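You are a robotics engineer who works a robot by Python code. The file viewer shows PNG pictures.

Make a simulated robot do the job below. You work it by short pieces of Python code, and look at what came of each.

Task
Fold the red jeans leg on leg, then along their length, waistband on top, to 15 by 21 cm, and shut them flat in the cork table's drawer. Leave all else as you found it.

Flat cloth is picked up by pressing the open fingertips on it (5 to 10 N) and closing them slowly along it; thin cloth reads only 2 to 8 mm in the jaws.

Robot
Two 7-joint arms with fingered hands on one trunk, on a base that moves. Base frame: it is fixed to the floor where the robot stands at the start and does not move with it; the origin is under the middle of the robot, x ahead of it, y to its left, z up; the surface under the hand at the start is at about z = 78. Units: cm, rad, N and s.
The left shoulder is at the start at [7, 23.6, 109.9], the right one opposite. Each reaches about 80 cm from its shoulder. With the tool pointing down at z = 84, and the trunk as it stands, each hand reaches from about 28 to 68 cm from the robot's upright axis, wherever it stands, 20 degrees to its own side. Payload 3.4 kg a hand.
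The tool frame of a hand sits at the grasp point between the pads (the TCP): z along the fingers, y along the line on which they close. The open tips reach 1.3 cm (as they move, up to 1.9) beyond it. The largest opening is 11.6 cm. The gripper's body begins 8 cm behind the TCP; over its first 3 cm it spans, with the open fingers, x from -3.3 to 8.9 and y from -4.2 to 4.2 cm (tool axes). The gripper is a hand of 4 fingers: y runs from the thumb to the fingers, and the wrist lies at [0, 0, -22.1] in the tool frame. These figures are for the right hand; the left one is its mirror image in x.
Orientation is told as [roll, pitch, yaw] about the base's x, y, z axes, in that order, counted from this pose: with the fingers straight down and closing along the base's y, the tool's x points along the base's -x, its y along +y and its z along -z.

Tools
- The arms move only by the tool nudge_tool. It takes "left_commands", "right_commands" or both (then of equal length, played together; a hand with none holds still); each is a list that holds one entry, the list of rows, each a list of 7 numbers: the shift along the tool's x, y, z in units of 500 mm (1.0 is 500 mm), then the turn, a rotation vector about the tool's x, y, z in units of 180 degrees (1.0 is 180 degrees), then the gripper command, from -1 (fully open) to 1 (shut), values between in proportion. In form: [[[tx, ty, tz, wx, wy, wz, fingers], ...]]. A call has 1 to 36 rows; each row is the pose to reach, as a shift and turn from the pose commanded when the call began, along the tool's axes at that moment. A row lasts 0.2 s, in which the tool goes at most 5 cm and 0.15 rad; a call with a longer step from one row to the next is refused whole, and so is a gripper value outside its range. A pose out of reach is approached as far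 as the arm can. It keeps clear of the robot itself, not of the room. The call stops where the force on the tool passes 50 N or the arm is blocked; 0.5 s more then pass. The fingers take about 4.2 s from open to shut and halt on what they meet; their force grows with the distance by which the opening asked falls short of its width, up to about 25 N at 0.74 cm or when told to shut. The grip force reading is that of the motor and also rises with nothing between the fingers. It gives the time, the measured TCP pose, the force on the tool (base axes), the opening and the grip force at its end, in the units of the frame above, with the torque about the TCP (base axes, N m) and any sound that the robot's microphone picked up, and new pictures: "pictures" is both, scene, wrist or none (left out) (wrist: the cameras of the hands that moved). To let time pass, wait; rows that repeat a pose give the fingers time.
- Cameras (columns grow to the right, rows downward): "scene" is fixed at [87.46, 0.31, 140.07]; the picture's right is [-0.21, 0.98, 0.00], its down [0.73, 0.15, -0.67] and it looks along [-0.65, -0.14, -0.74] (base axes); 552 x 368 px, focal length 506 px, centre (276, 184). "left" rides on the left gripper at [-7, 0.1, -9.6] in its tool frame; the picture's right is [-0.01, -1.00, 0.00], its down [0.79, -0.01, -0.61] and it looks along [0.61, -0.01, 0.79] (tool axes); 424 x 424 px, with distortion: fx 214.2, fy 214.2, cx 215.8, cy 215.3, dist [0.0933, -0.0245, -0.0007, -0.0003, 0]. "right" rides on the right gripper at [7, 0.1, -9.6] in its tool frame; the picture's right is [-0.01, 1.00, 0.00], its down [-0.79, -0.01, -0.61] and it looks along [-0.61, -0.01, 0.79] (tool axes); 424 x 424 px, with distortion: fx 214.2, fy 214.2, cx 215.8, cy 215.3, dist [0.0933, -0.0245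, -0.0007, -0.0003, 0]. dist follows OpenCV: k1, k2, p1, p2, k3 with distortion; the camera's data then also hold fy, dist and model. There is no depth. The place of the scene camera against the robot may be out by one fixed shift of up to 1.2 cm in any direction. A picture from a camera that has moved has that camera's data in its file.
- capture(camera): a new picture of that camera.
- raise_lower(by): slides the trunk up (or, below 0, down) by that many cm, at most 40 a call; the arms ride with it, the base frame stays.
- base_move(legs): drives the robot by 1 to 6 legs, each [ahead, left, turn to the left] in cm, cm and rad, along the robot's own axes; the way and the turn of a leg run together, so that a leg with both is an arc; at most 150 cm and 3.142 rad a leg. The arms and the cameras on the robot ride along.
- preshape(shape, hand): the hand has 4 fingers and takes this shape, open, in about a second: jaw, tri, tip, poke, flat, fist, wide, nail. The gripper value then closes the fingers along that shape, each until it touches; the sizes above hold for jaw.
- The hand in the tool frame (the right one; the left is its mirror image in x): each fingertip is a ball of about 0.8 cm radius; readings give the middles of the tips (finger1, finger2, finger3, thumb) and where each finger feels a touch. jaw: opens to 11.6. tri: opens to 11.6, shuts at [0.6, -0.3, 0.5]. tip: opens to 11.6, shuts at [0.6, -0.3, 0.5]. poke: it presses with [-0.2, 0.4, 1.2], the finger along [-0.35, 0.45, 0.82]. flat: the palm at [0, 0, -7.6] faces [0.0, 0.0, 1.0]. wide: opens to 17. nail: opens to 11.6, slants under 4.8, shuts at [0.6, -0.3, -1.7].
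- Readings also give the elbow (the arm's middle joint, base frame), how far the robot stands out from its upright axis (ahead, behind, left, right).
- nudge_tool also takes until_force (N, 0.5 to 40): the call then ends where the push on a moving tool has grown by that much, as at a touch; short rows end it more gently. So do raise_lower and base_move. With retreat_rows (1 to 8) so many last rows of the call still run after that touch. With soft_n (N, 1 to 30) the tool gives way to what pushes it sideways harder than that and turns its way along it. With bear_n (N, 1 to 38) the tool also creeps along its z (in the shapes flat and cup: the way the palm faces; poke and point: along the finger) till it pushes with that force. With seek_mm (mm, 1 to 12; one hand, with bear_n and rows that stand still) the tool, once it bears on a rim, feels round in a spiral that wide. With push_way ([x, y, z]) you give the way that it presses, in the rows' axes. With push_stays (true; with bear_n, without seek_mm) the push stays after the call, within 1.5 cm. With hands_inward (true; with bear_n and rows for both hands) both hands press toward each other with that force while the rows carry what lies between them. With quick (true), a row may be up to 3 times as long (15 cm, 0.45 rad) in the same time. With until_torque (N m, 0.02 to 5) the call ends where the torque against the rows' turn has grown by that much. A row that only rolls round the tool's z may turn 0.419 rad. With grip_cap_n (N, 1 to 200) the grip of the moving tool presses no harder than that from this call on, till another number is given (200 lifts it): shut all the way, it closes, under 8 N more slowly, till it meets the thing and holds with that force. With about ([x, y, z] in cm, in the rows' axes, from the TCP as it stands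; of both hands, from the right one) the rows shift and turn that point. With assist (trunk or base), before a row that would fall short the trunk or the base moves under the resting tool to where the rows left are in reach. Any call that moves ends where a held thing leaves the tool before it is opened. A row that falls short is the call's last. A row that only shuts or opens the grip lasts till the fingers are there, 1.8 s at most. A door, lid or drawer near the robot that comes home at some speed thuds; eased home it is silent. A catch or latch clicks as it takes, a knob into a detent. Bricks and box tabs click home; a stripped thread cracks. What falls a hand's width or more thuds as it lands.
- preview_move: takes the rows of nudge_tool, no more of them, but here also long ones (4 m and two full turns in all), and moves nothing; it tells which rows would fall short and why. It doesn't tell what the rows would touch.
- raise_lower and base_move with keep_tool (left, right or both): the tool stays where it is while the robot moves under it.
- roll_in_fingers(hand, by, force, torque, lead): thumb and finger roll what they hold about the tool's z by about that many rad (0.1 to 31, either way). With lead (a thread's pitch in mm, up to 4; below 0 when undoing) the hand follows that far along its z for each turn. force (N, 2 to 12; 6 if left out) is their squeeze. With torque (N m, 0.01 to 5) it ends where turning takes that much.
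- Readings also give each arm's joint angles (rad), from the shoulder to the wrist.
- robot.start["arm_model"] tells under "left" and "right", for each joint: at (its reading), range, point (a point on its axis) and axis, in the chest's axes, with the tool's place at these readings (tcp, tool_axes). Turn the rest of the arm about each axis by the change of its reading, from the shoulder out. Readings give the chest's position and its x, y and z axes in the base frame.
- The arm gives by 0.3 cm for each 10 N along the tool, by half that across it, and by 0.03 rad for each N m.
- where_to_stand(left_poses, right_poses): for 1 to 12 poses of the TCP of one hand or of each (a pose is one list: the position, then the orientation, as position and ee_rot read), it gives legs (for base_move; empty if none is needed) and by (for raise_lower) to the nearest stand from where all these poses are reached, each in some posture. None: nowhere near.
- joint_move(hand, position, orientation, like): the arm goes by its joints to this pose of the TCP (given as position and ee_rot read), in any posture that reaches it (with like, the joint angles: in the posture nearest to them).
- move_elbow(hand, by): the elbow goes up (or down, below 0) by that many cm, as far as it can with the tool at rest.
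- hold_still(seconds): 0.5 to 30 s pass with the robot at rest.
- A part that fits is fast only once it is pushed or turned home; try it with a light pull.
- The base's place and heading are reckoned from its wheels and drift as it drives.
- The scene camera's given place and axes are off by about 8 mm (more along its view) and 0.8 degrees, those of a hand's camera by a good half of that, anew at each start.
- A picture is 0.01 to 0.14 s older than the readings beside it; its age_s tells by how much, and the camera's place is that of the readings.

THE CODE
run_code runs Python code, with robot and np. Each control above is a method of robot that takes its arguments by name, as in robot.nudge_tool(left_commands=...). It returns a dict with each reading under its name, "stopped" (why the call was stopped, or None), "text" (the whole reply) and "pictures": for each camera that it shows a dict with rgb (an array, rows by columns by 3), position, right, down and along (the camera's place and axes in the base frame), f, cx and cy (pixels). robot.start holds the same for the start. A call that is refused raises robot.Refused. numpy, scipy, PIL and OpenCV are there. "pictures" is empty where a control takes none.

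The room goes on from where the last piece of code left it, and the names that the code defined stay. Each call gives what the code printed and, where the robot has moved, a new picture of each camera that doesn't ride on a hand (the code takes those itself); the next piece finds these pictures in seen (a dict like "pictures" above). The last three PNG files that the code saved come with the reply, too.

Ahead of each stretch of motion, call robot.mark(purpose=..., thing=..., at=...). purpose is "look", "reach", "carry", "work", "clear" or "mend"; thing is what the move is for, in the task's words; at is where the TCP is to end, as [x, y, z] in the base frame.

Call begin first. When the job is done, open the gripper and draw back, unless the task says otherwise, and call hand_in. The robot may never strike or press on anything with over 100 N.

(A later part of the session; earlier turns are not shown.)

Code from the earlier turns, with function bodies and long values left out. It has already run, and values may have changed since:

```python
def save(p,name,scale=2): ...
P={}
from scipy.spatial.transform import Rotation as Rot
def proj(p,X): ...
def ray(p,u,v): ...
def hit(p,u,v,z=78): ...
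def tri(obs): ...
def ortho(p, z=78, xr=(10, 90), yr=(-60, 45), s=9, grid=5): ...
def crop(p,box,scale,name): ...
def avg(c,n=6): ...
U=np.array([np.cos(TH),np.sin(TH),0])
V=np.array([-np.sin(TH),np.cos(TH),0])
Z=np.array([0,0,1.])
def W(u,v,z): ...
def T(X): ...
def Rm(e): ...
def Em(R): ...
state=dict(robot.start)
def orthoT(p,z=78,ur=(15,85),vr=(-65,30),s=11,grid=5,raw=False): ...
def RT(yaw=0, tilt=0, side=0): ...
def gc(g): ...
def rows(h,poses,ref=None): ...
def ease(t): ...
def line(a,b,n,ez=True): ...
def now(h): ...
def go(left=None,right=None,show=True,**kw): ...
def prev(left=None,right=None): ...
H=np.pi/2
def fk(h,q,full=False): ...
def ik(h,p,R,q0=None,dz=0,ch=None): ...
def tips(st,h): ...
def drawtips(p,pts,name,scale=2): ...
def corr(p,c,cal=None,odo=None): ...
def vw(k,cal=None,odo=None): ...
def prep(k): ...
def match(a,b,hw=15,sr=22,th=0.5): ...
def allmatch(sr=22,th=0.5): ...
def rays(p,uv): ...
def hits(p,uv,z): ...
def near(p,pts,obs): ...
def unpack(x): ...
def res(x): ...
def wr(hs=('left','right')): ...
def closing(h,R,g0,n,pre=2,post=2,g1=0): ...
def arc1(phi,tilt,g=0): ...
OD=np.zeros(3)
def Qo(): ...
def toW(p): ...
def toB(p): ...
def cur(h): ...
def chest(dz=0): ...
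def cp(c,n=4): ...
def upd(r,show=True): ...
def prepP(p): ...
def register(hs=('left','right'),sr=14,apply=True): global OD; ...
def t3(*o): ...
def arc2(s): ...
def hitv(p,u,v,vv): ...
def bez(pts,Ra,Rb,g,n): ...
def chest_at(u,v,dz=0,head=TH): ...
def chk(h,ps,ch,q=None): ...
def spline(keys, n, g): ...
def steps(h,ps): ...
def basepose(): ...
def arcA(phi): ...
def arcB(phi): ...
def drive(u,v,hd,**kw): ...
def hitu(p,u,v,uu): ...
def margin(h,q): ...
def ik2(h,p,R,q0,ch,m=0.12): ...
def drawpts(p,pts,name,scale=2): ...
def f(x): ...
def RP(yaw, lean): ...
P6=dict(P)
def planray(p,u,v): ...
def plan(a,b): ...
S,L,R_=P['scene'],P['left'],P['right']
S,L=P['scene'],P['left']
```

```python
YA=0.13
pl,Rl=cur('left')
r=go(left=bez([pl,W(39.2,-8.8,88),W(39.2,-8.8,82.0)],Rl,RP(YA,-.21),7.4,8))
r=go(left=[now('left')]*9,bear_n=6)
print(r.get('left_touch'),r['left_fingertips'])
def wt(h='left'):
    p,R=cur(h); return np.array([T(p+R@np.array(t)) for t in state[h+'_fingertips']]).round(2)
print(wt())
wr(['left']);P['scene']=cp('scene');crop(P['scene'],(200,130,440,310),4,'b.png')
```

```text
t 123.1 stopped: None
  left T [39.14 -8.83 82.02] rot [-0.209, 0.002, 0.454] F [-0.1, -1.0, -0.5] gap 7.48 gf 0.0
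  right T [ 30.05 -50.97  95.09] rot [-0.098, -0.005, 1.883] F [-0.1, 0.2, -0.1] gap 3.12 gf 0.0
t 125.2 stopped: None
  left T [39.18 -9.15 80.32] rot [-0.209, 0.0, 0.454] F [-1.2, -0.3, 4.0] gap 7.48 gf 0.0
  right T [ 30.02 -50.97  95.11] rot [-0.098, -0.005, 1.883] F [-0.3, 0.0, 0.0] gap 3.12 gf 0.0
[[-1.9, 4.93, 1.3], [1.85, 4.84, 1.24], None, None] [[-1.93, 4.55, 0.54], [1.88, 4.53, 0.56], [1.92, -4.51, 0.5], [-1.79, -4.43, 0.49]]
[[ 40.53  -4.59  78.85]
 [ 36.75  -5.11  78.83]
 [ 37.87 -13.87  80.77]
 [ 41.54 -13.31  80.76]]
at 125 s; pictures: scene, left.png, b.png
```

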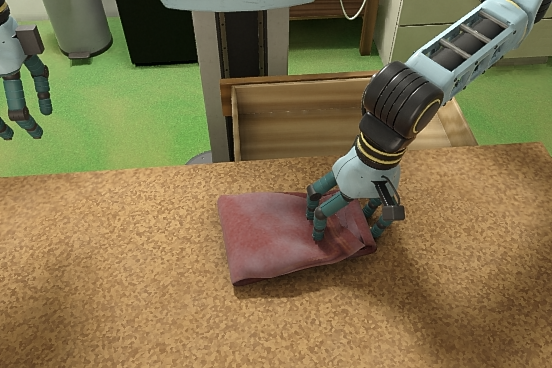

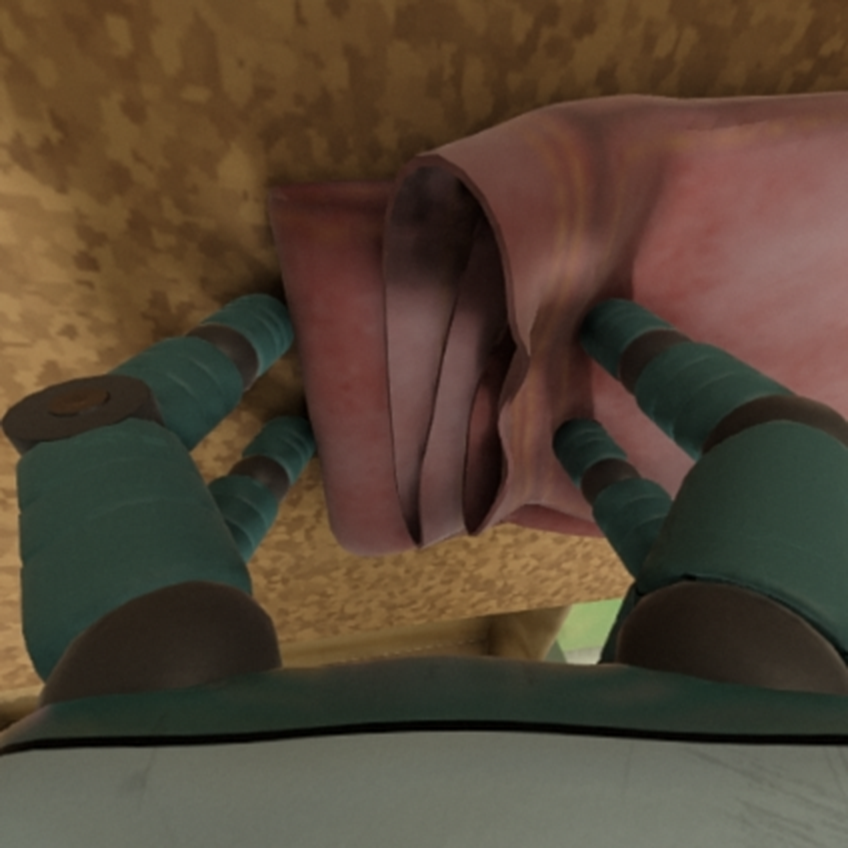

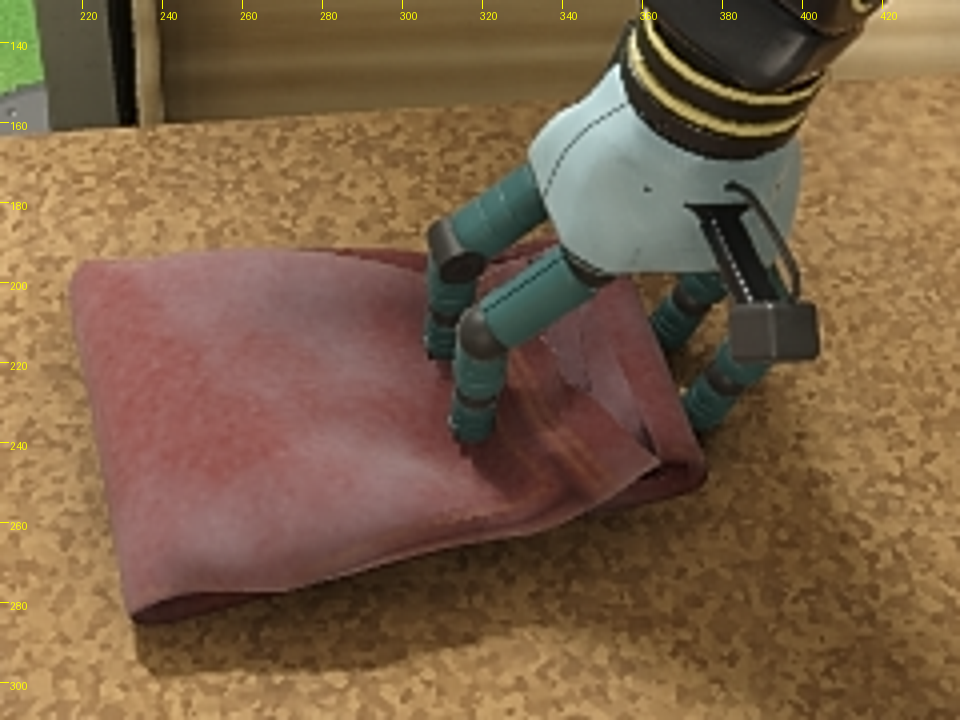

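```python
print(state['left_moment'],state['left_contact_force'],state.get('left_mean force'))
print('about u',np.array(state['left_moment'])@(Qo().T@U))
```

```text
[0.22, -0.15, 0.05] [-1.2, -0.3, 4.0] [-0.45, -1.0, 0.28]
about u 0.16117334623065896
at 125 s; pictures: none, as the robot has not moved
```

```python
Aa=Rot.from_rotvec([0,0,YA]).as_matrix()@V
tp=wt(); up=W(*tp[2:].mean(0)); lowz=tp[:2,2].mean()
def pinchpose(g,h,up_xy,zlow):
    d=g+1.6; lam=np.arcsin(h/d); R=RP(YA,-lam)
    u_=np.array([up_xy[0],up_xy[1],zlow+h])
    return u_+R[:,1]*d/2-R[:,2]*0.5,R,g
print(T(pinchpose(7.45,1.92,up,lowz)[0]),T(cur('left')[0]))
Lp=[pinchpose(7.45,1.7,up,lowz),pinchpose(7.45,1.5,up,lowz)]+[pinchpose(7.45-2.6*i/8,1.5,up,lowz) for i in range(1,9)]
r=go(left=Lp,bear_n=7)
print(r.get('left_touch'),state['left_moment']);print(wt())
wr(['left']);P['scene']=cp('scene');crop(P['scene'],(200,130,440,310),4,'b.png')
```

```text
[39.11800744 -9.10013766 80.28861805] [39.18464773 -9.1456522  80.32      ]
t 127.9 stopped: None
  left T [ 39.33 -10.45  80.21] rot [-0.241, 0.0, 0.454] F [0.2, -0.7, 5.9] gap 2.84 gf 3.3
  right T [ 30.01 -50.99  95.11] rot [-0.098, -0.005, 1.883] F [-0.2, 0.1, 0.1] gap 3.12 gf 0.0
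None [0.0, -0.27, 0.07]
[[ 41.06  -8.76  79.64]
 [ 37.26  -9.27  79.5 ]
 [ 37.72 -12.54  80.39]
 [ 41.47 -12.21  80.32]]
at 129 s; pictures: scene, left.png, b.png
```

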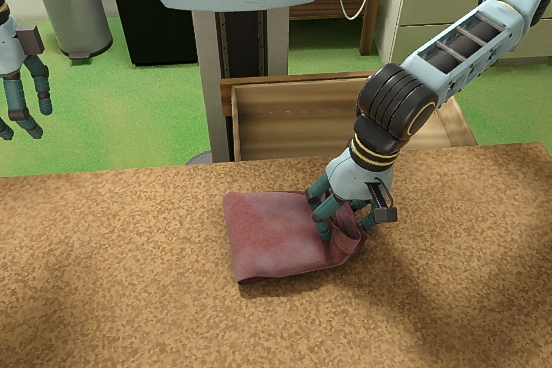

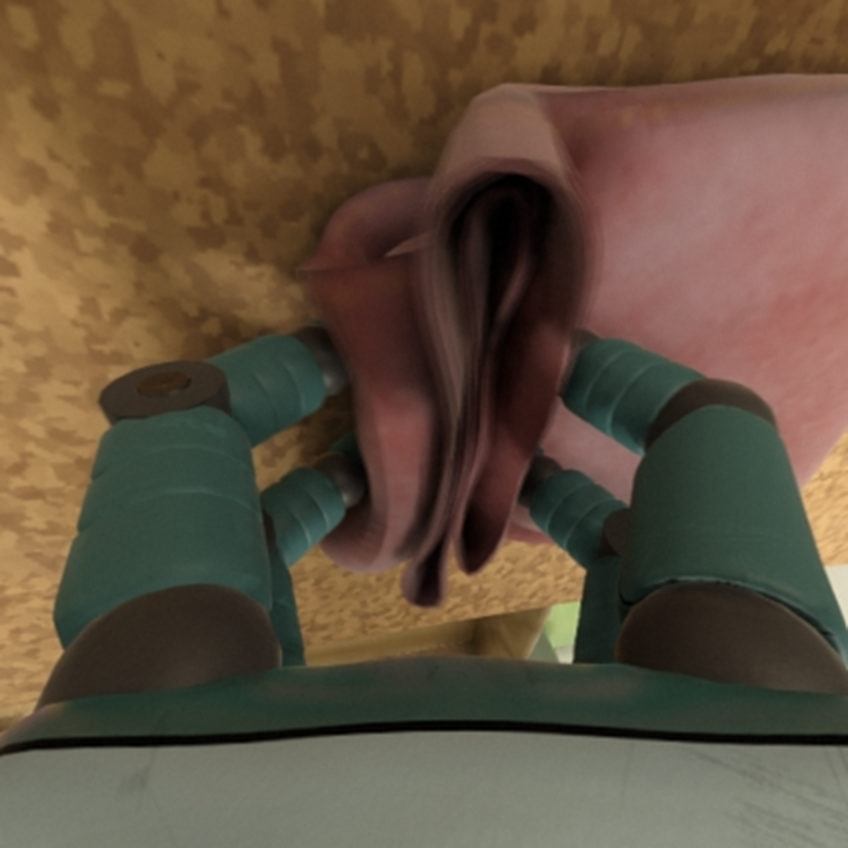

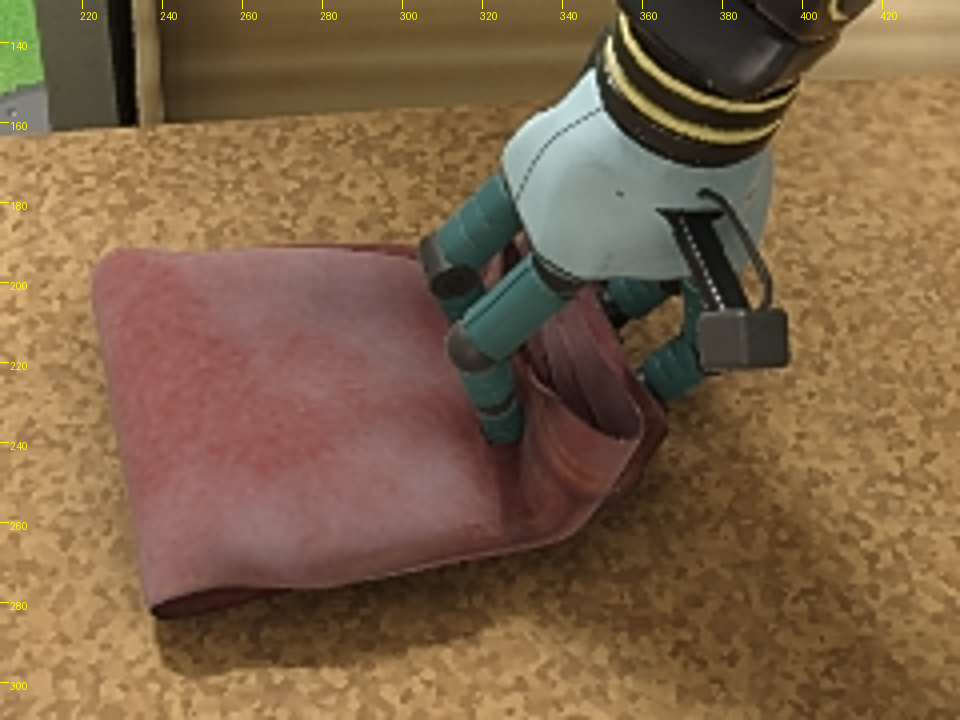

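```python
tp=wt(); up2=W(*tp[2:].mean(0))
pl,Rl=cur('left')
Rg=RP(YA,-0.45); pgk=np.array([up2[0],up2[1],80.4])+Rg[:,1]*1.75-Rg[:,2]*0.3
print(T(pgk))
Lp=[(p,R,g) for (p,R,_),g in zip(line((pl,Rl,0),(pgk,Rg,0),6),(2.4,1.9,1.4,0.9,0.4,0))]+[(pgk,Rg,0)]*3
r=go(left=Lp,grip_cap_n=20)
print(r.get('left_touch'),state['left_moment']);print(wt())
wr(['left']);P['scene']=cp('scene');crop(P['scene'],(200,130,440,310),4,'b.png')
```

```text
[ 39.37380888 -10.68312562  79.90894445]
t 130.6 stopped: None
  left T [ 39.39 -10.45  80.02] rot [-0.447, -0.005, 0.452] F [-3.4, 0.2, 8.1] gap 2.24 gf 20.1
  right T [ 29.99 -50.92  95.13] rot [-0.098, -0.004, 1.883] F [0.2, 0.1, 0.4] gap 3.12 gf 0.0
None [0.26, -0.29, 0.12]
[[ 41.17  -9.18  79.3 ]
 [ 37.42  -9.67  79.29]
 [ 37.64 -12.11  80.44]
 [ 41.34 -11.74  80.54]]
at 132 s; pictures: scene, left.png, b.png
```

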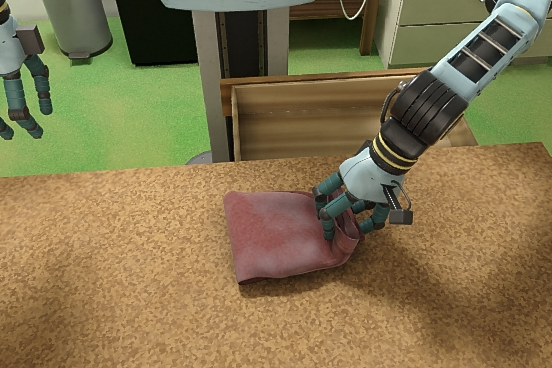

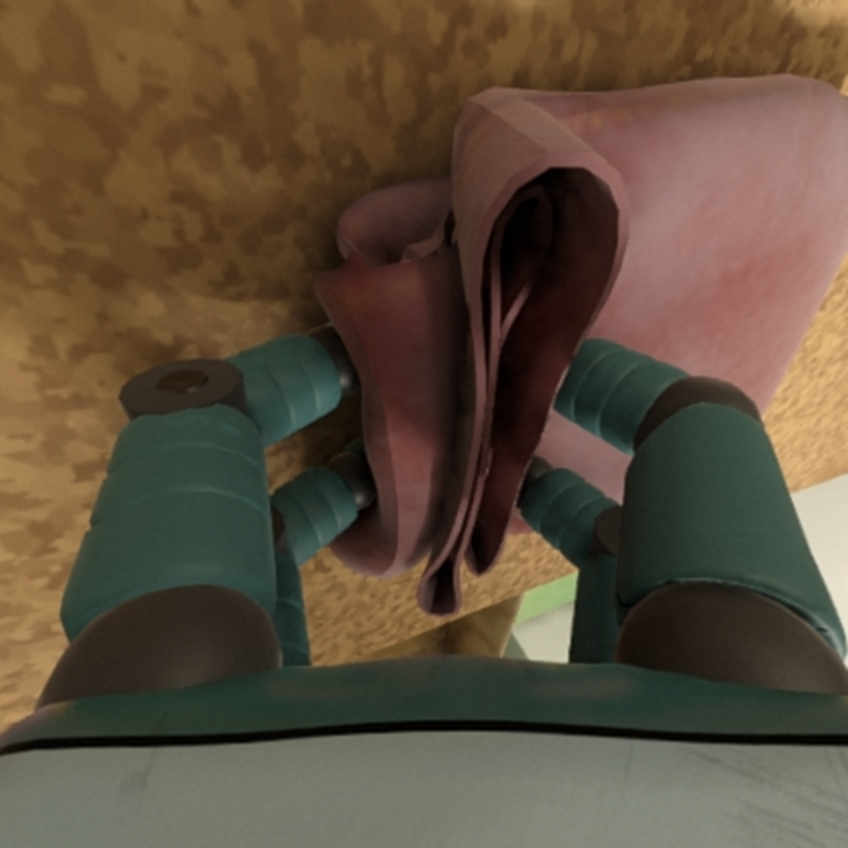

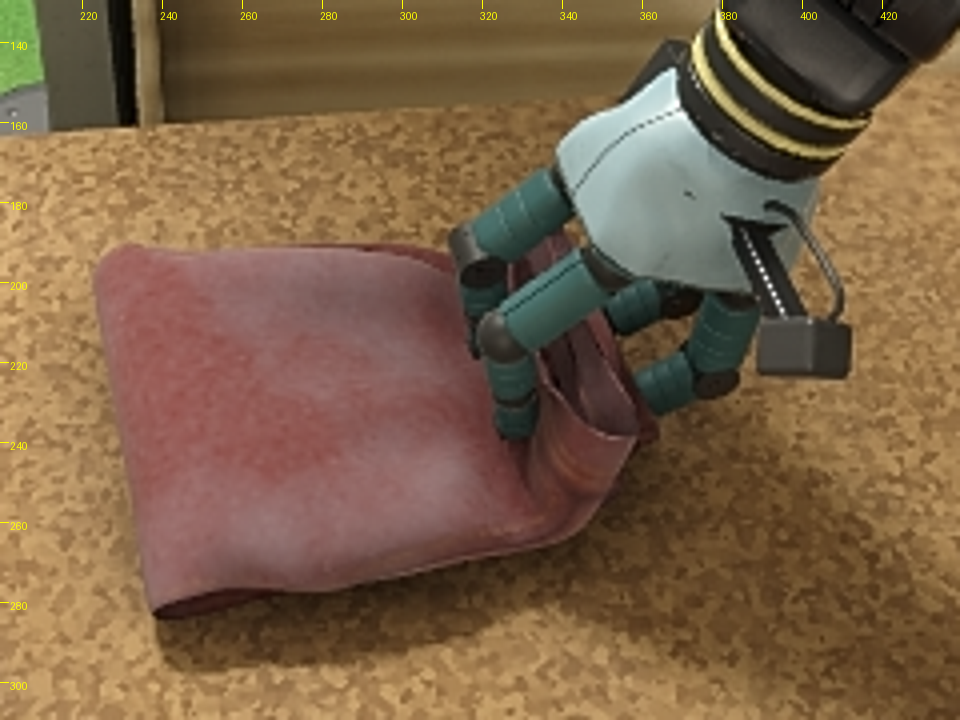

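```python
p0,_=cur('left'); cB=p0-Aa*14.5
def arcC(phi):
    return cB+Aa*14.5*np.cos(phi)+Z*14.5*np.sin(phi),RP(YA,-0.45-0.12*np.sin(2*phi)+0.4*(phi/H)**2),0
robot.mark(purpose='carry',thing='folded red jeans',at=toB(W(10,-4,69.8)))
r=go(left=[arcC(np.radians(48)*ease(i/8)) for i in range(1,9)])
wr();P['scene']=cp('scene');crop(P['scene'],(190,110,430,310),4,'b.png')
```

```text
t 133.8 stopped: None
  left T [ 40.01 -15.42  90.38] rot [-0.457, 0.007, 0.452] F [-0.9, -2.5, -2.7] gap 2.12 gf 20.3
  right T [ 30.05 -50.99  95.09] rot [-0.098, -0.005, 1.883] F [-0.4, -0.1, 0.2] gap 3.12 gf 0.0
at 135 s; pictures: scene, left.png, right.png, b.png
```

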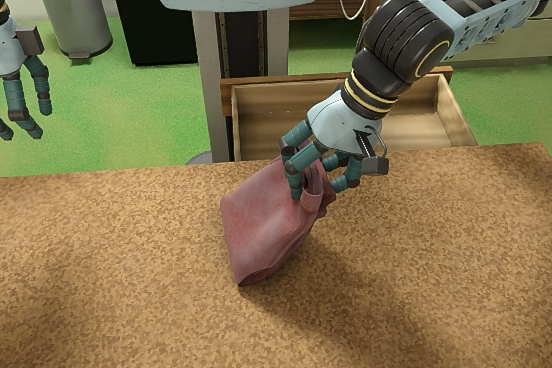

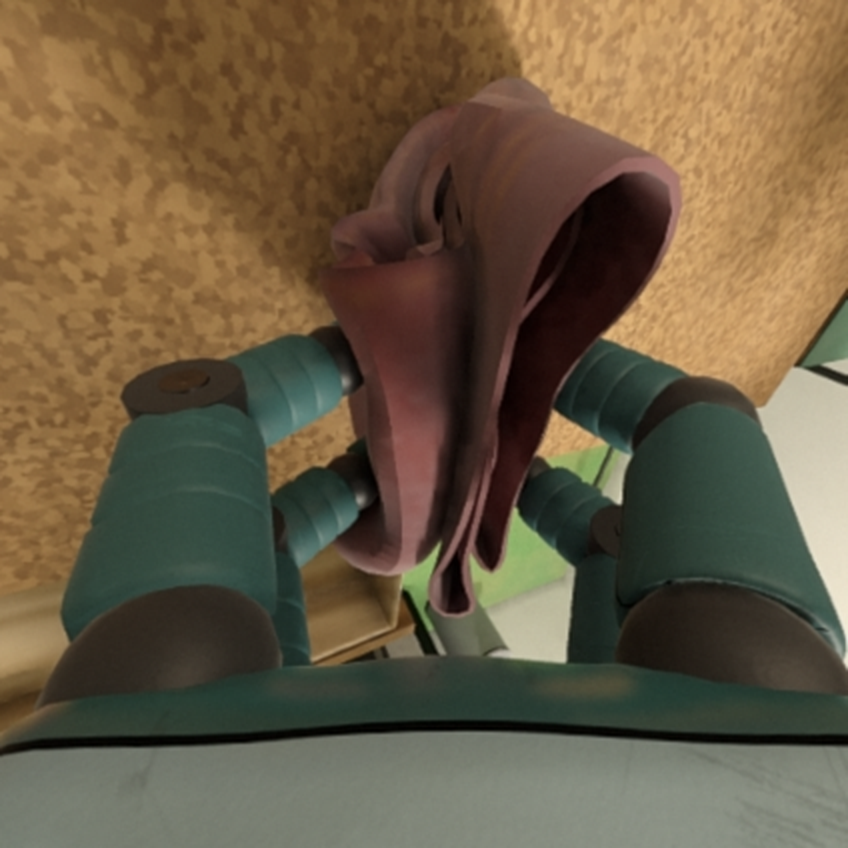

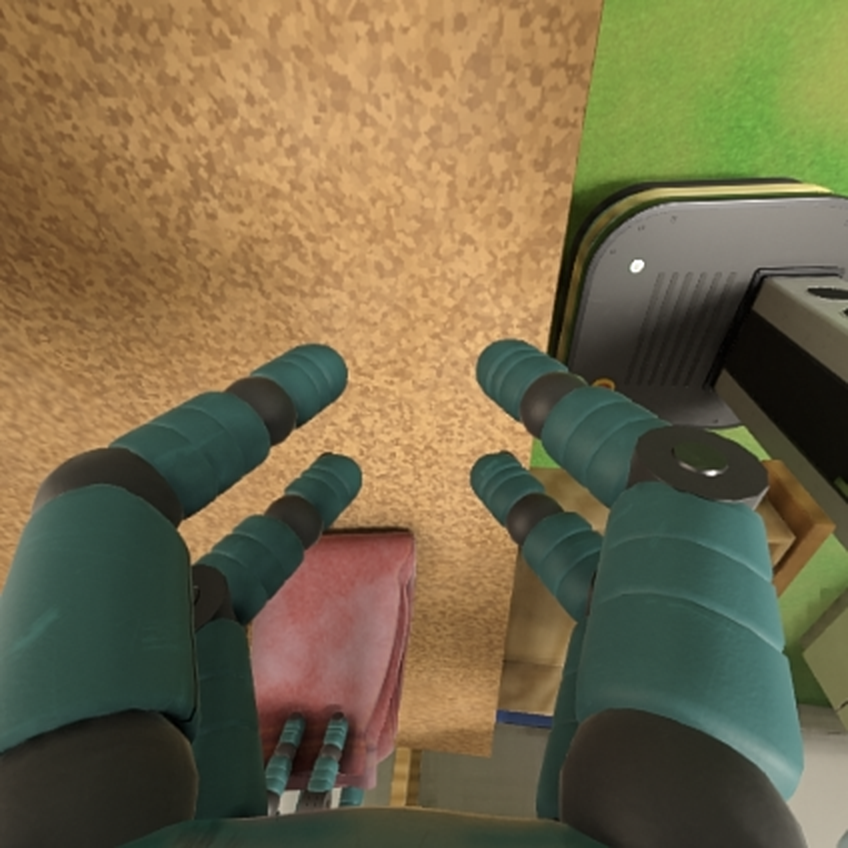

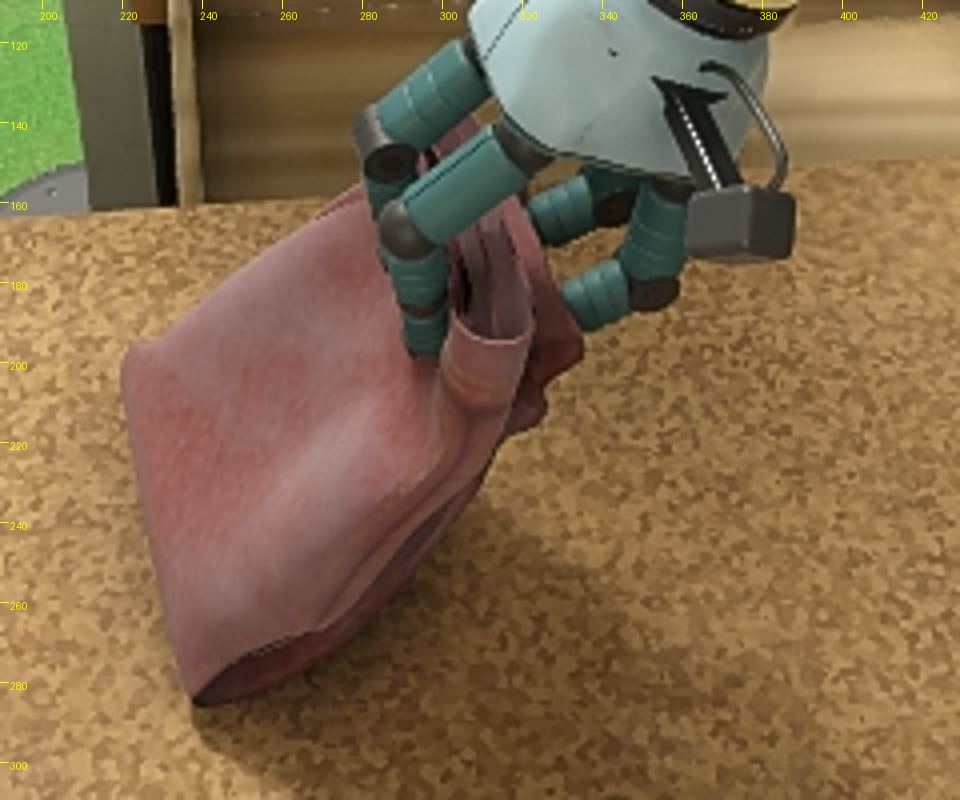

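```python
pl,Rl=cur('left')
Lp=bez([pl,W(40.5,-19.5,94),W(40.3,-20.5,98.5)],Rl,RP(0.06,-0.3),0,9)
rr=robot.preview_move(left_commands=rows('left',Lp)); print(rr['text'][:100])
r=go(left=Lp)
wr();P['scene']=cp('scene');crop(P['scene'],(170,60,410,280),4,'b.png')
```

```text
every row is in reach
left fingertips at the last pose, as now bent (base frame): [[46.1, -4.5, 98.0
t 138.8 stopped: None
  left T [ 40.27 -20.55  98.49] rot [-0.299, -0.005, 0.377] F [-0.7, -1.4, -2.7] gap 1.84 gf 19.8
  right T [ 30.06 -51.01  95.07] rot [-0.098, -0.005, 1.883] F [-0.4, 0.0, 0.0] gap 3.12 gf 0.0
at 140 s; pictures: scene, left.png, right.png, b.png
```

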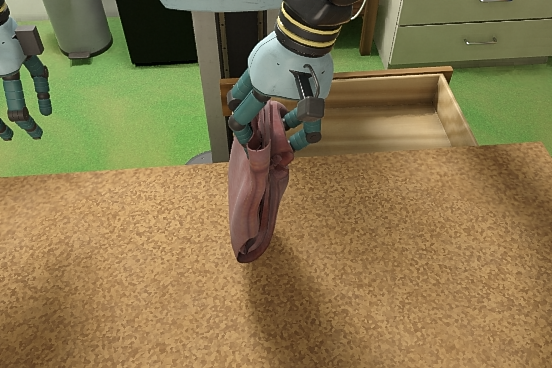

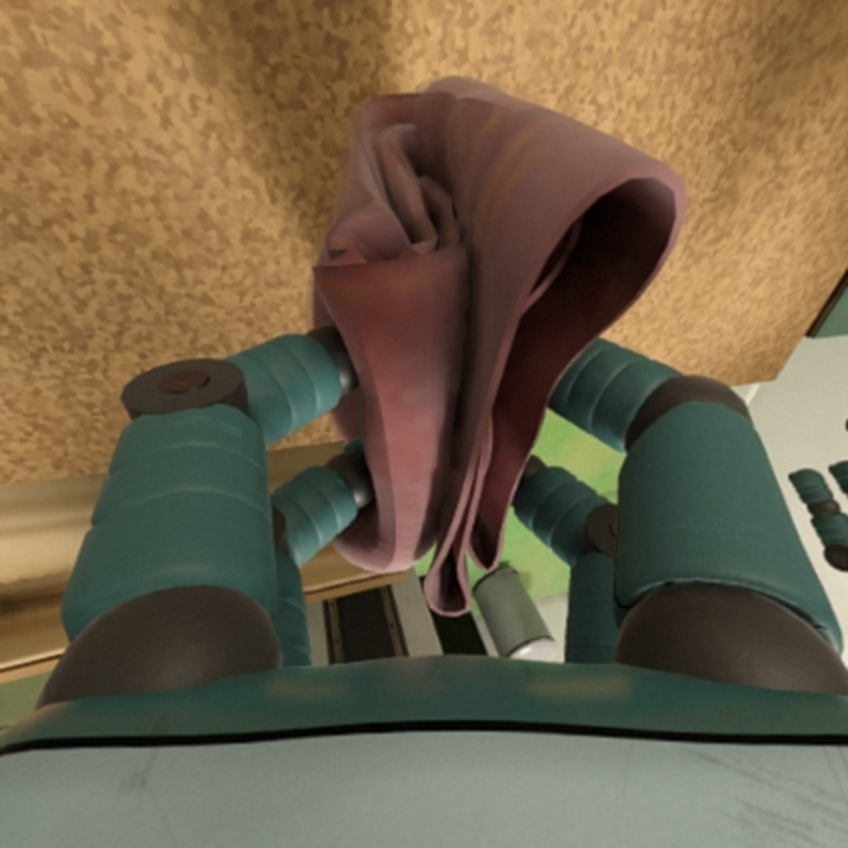

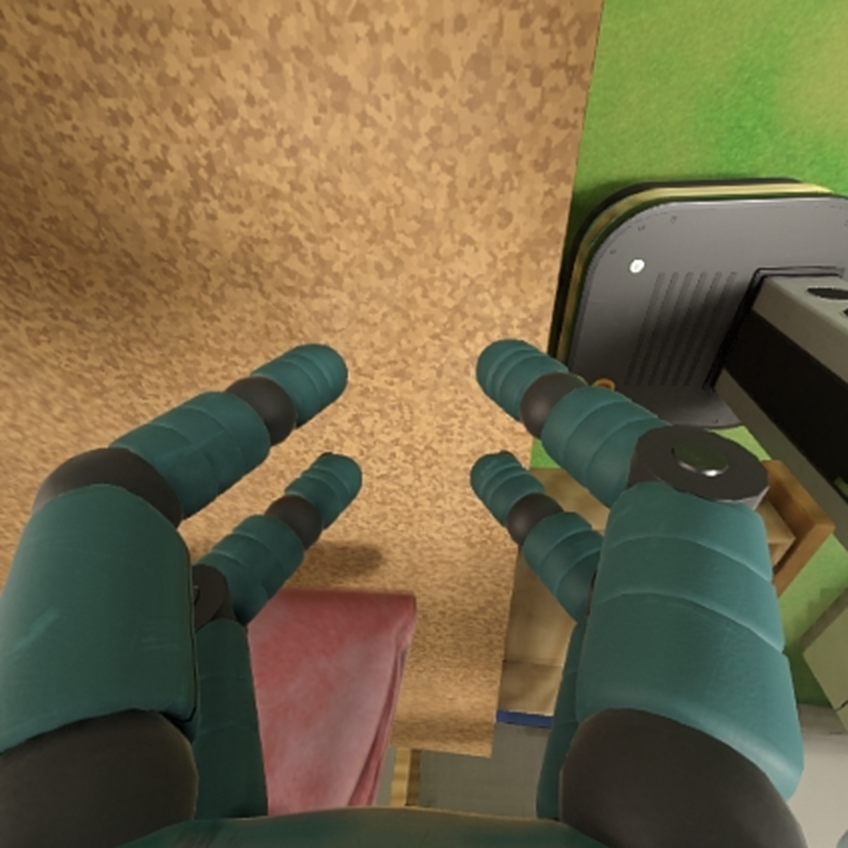

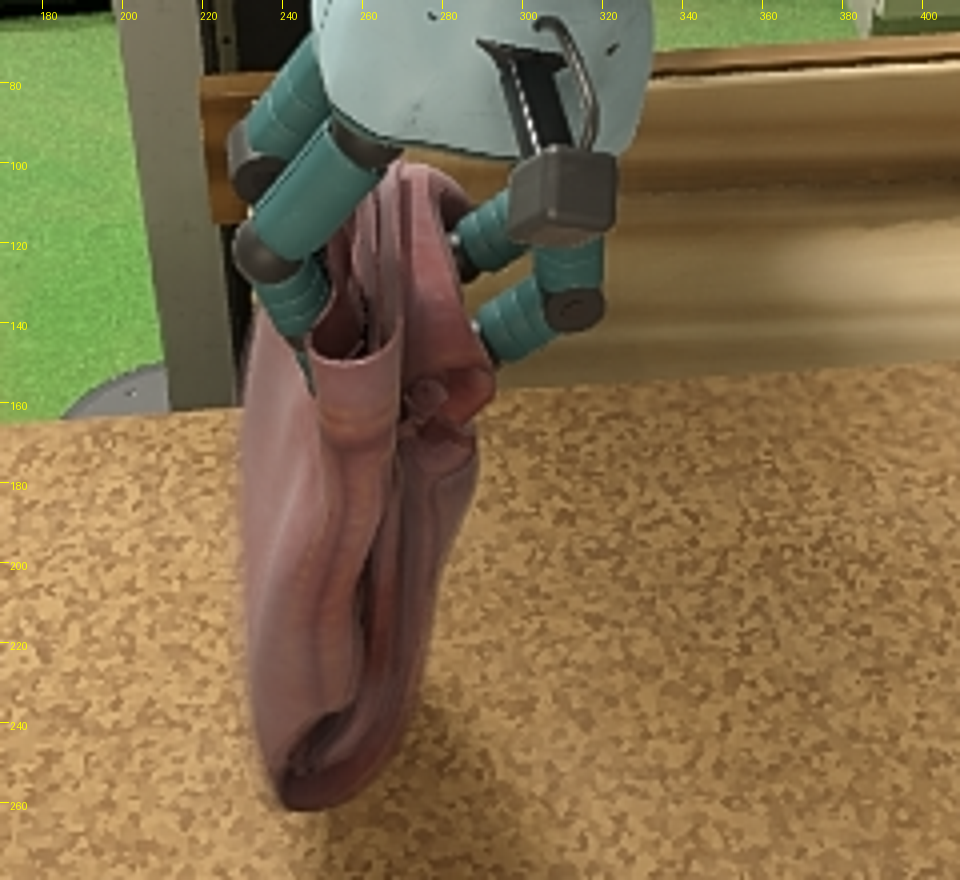

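```python
print('bottom',t3((P['scene'],240,261),(P['right'],130,296)), t3((P['scene'],231,168),(P['right'],207,300)))
r=drive(-42.3,-16,0)
print(r['left_finger_gap'])
for c in('left','right','scene'): P[c]=cp(c,2)
save(P['left'],'left.png');save(P['right'],'right.png')
crop(P['scene'],(200,0,500,180),3,'b.png')
```

```text
bottom (array([ 46.5, -24.2,  83.6]), array([0.33, 0.33])) (array([ 32.2, -25.3,  84.8]), array([0.53, 0.53]))
t 146.3 stopped: None
  left T [ 11.22 -14.18  98.53] rot [-0.297, -0.005, 0.386] F [-0.7, -2.2, -2.9] gap 1.84 gf 20.2
  right T [  1.18 -44.74  95.1 ] rot [-0.099, -0.005, 1.89] F [0.4, 0.0, -0.2] gap 3.12 gf 0.1
base (array([-40.9, -15.7]), np.float64(-0.003))
1.84
at 147 s; pictures: scene, left.png, right.png, b.png
```

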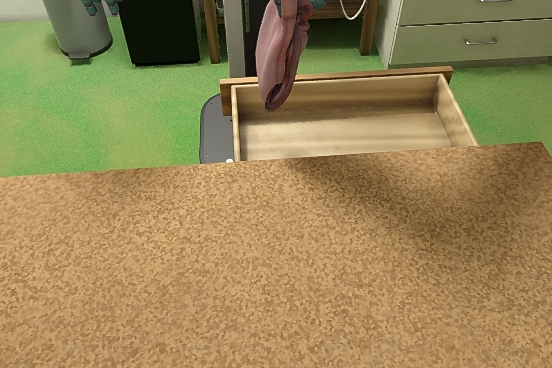

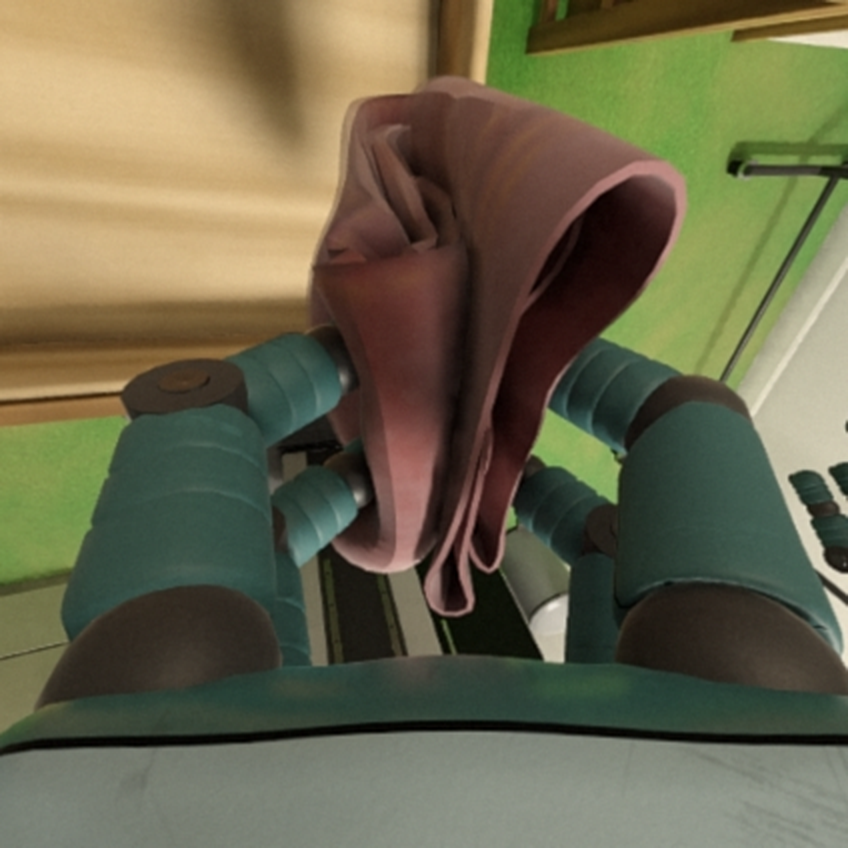

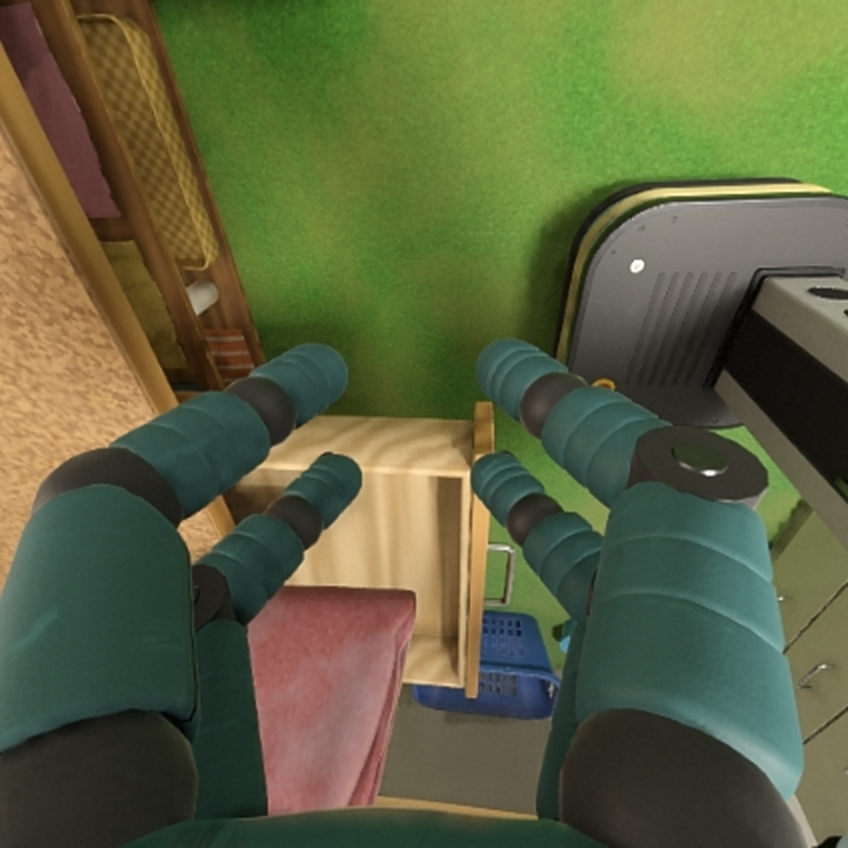

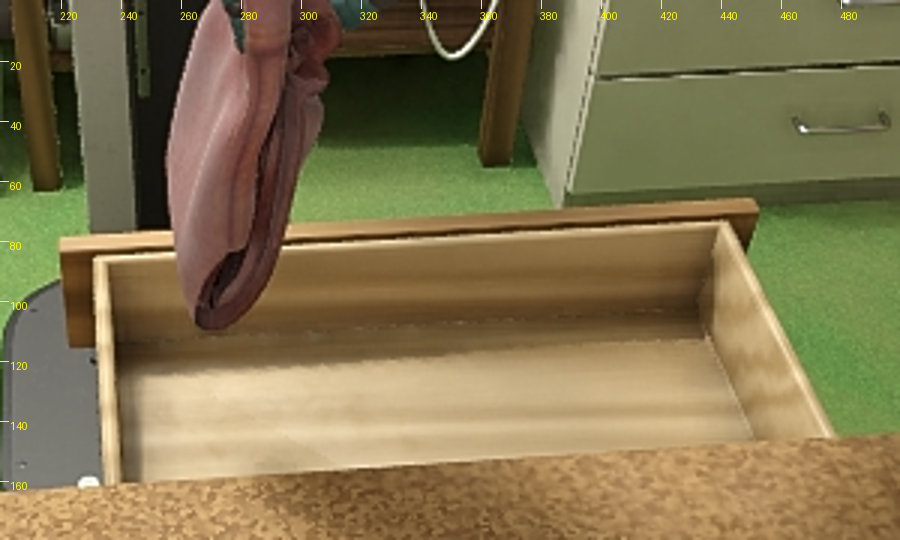

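```python
S=P['scene']
cR=hit(S,235.5,87,74.3); cL=hit(S,438.5,76,74.3); print(T(cR),T(cL))
print('by right cam',T(hit(P['right'],230,238,74.3)),T(hit(P['right'],229.5,340,74.3)))
print('earlier right cam',T(hit(P6['right'],226.5,227.5,74.3)),T(hit(P6['right'],224.5,370,74.3)))
print('bottom far',t3((S,270,109),(P['right'],128,294)))
for uu in (17,18): print(hitu(S,270,109,uu))
crop(P['right'],(180,190,280,360),6,'a.png')
```

```text
[ -0.85456136 -23.97359203  74.3       ] [-0.89146508 18.42433459 74.3       ]
by right cam [  0.32498955 -23.83830338  74.3       ] [-0.47581808 17.97609136 74.3       ]
earlier right cam [ -0.1087742  -23.79542313  74.3       ] [-0.50983235 16.83116844 74.3       ]
bottom far (array([ 17.6, -18.2,  83.7]), array([0.01, 0.01]))
[ 17.  -18.2  83.2]
[ 18.  -18.3  84.1]
at 147 s; pictures: a.png
```

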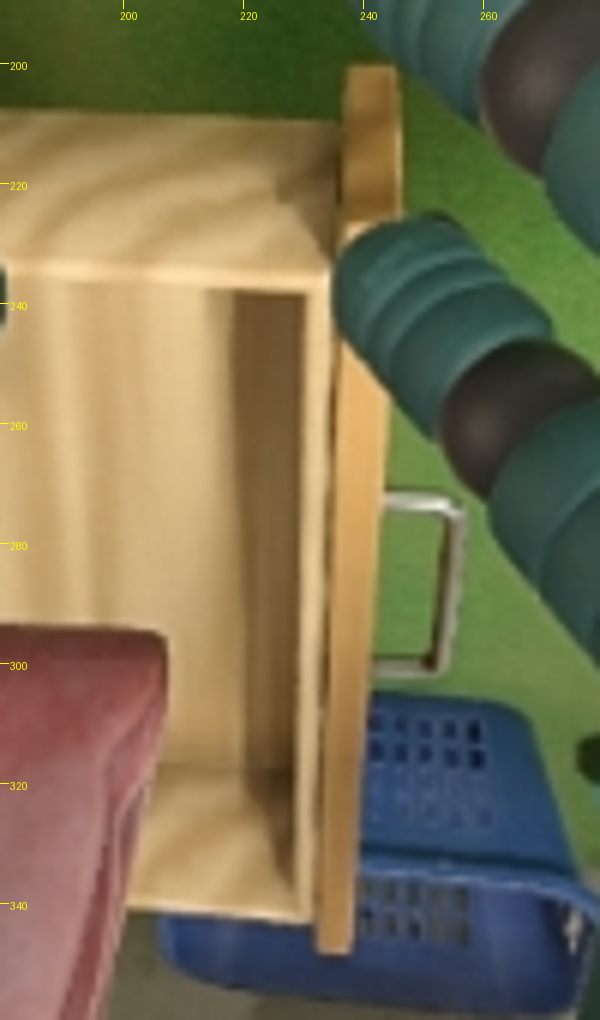

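```python
pl,Rl=cur('left')
def arcD(phi):
    s=1-phi/np.radians(72)
    r=14.7+0.3*s
    return W(12.0-0.4*s,-18.6+r*np.cos(phi),68.9+0.9*s+r*np.sin(phi)),RP(0.04,-0.32-0.3*s)
keys=[(0,pl,Rl),(8,W(12,-14.3,90.5),RP(0.05,-0.3))]+[(15.5+np.radians(72-a)*14.8,)+arcD(np.radians(a)) for a in(72,60,45,30,15)]
Lp=spline(keys,20,0)
print(steps('left',Lp))
rr=robot.preview_move(left_commands=rows('left',Lp+[arcD(0)+(0,),(W(11,4,71),RP(0.04,-0.7),3)])); print(rr['text'][:100])
if 'every row is in reach' in rr['text']:
    r=go(left=Lp)
    for c in('left','right','scene'): P[c]=cp(c,2)
    save(P['left'],'left.png');crop(P['right'],(100,200,260,360),5,'a.png')
    crop(P['scene'],(210,30,480,180),4,'b.png')
```

```text
(np.float64(2.23), 0.035)
every row is in reach
left fingertips at the last pose, as now bent (base frame): [[10.8, 9.3, 69.9]
t 151.2 stopped: None
  left T [11.78 -4.07 73.44] rot [-0.557, -0.002, 0.363] F [-2.1, -2.1, -1.6] gap 1.8 gf 20.0
  right T [  1.26 -44.68  95.07] rot [-0.098, -0.003, 1.89] F [0.2, -0.2, -0.2] gap 3.12 gf 0.1
at 151 s; pictures: scene, left.png, a.png, b.png
```

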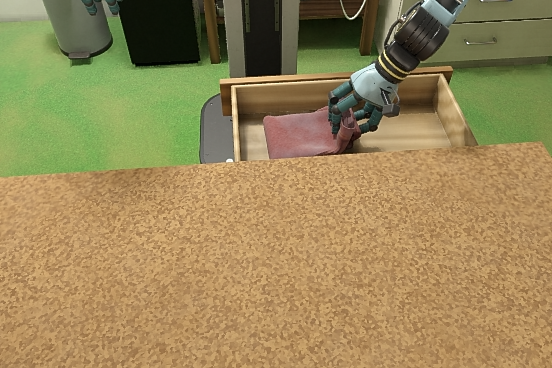

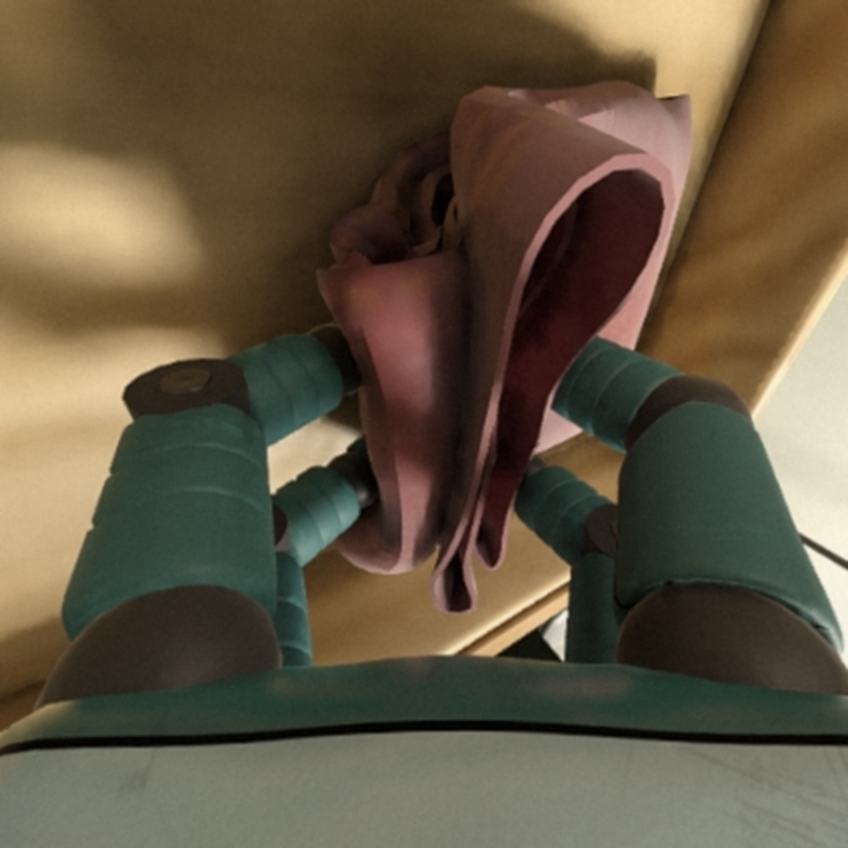

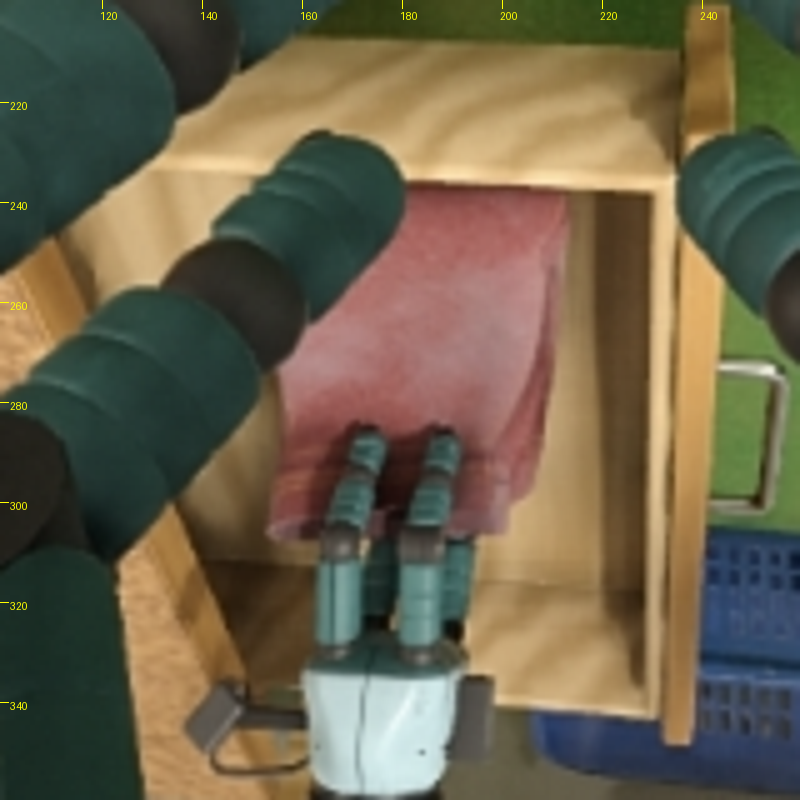

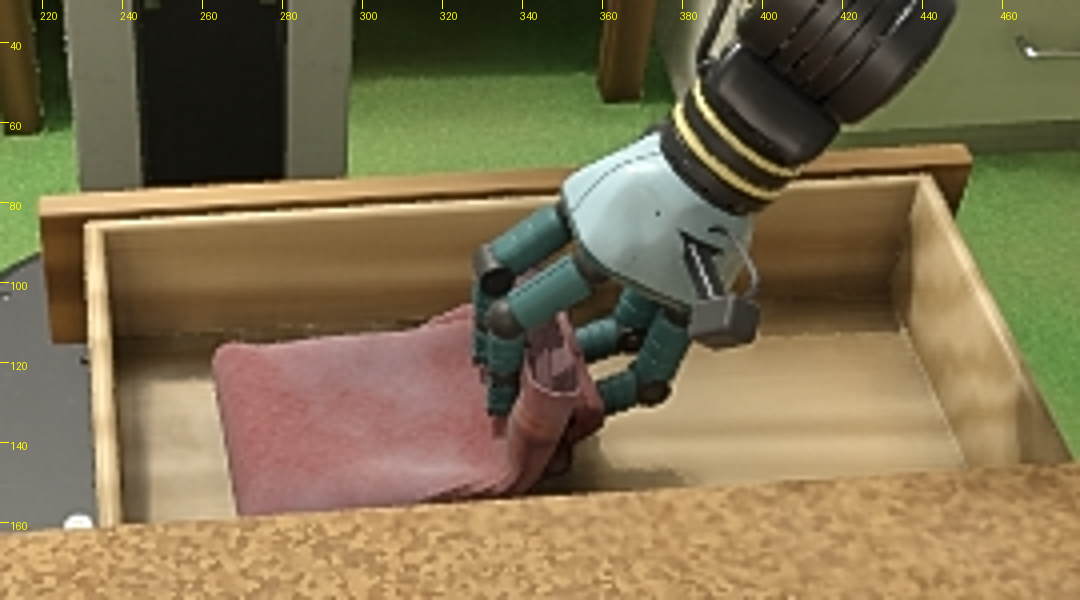

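```python
YA=0.04
pl,Rl=cur('left')
pe=W(11.6,-3.4,70.1); Re=RP(YA,-0.62)
r=go(left=line((pl,Rl,0),(pe,Re,0),5),until_force=7)
print(wt())
robot.mark(purpose='clear',thing='folded red jeans',at=toB(W(11.4,3,72)))
tp=wt(); up=W(*tp[2:].mean(0)); zl=max(tp[:2,2].mean(),68.75); h0=tp[2:,2].mean()-zl
n=12
Lp=[pinchpose(2.2+(7.4-2.2)*i/n,h0+(2.7-h0)*i/n,up+V*0.5*i/n,zl) for i in range(1,n+1)]
print([T(p[0]).round(1) for p in Lp[::3]],steps('left',Lp))
r=go(left=Lp,grip_cap_n=200)
print(wt())
for c in('left','right','scene'): P[c]=cp(c,2)
save(P['left'],'left.png');crop(P['right'],(100,200,260,360),5,'a.png')
crop(P['scene'],(210,30,480,180),4,'b.png')
```

```text
t 153.1 stopped: None
  left T [11.55 -3.4  70.21] rot [-0.614, 0.005, 0.365] F [-2.2, -1.6, 1.4] gap 1.8 gf 19.7
  right T [  1.22 -44.66  95.09] rot [-0.098, -0.003, 1.89] F [0.2, -0.1, -0.5] gap 3.12 gf 0.0
[[13.41 -2.33 69.38]
 [ 9.62 -2.64 69.29]
 [ 9.69 -4.85 70.74]
 [13.39 -4.81 70.85]]
[array([11.5, -2.6, 70.6]), array([11.4, -1.9, 70.7]), array([11.4, -1.1, 70.9]), array([11.4, -0.4, 71.1])] (np.float64(0.85), 0.236)
Traceback (most recent call last):
  File "code73", line 12, in <module>
    r=go(left=Lp,grip_cap_n=200)
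  File "code7", line 25, in go
    r=robot.nudge_tool(**a,**kw)
Refused: row 1 steps farther than a row can; nothing moved
at 153 s; pictures: scene
```

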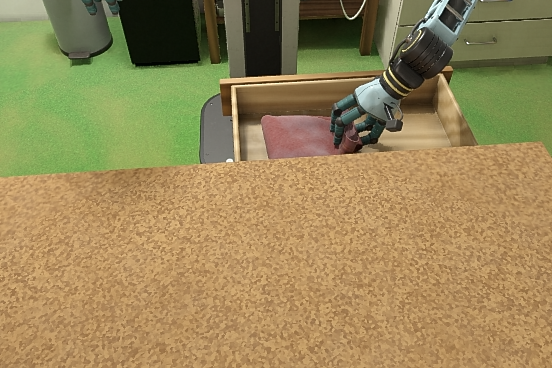

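```python
pl,Rl=cur('left')
pf,Rf,_=pinchpose(7.4,2.7,up+V*0.4,68.95)
n=13
Lp=[(p,R,2.0+5.4*(i+1)/n) for i,(p,R,_) in enumerate(line((pl,Rl,0),(pf,Rf,0),n,ez=False))]
print(steps('left',Lp),[round((p+R@[0,g/2+.8,.5])[2],1) for p,R,g in Lp])
r=go(left=Lp,grip_cap_n=200)
print(wt())
for c in('left','right','scene'): P[c]=cp(c,2)
save(P['left'],'left.png');crop(P['right'],(100,200,260,360),5,'a.png')
crop(P['scene'],(210,30,480,180),4,'b.png')
```

```text
(np.float64(0.27), 0.024) [np.float64(68.7), np.float64(68.7), np.float64(68.7), np.float64(68.6), np.float64(68.6), np.float64(68.6), np.float64(68.7), np.float64(68.7), np.float64(68.7), np.float64(68.8), np.float64(68.8), np.float64(68.9), np.float64(69.0)]
t 156.1 stopped: None
  left T [11.44 -0.08 70.64] rot [-0.318, -0.005, 0.361] F [-0.6, -1.7, -0.3] gap 7.48 gf 0.0
  right T [  1.25 -44.69  95.07] rot [-0.098, -0.005, 1.89] F [0.0, -0.1, -0.2] gap 3.12 gf 0.1
[[13.24  4.11 68.77]
 [ 9.41  3.93 68.76]
 [ 9.68 -4.64 71.54]
 [13.36 -4.43 71.62]]
at 156 s; pictures: scene, left.png, a.png, b.png
```

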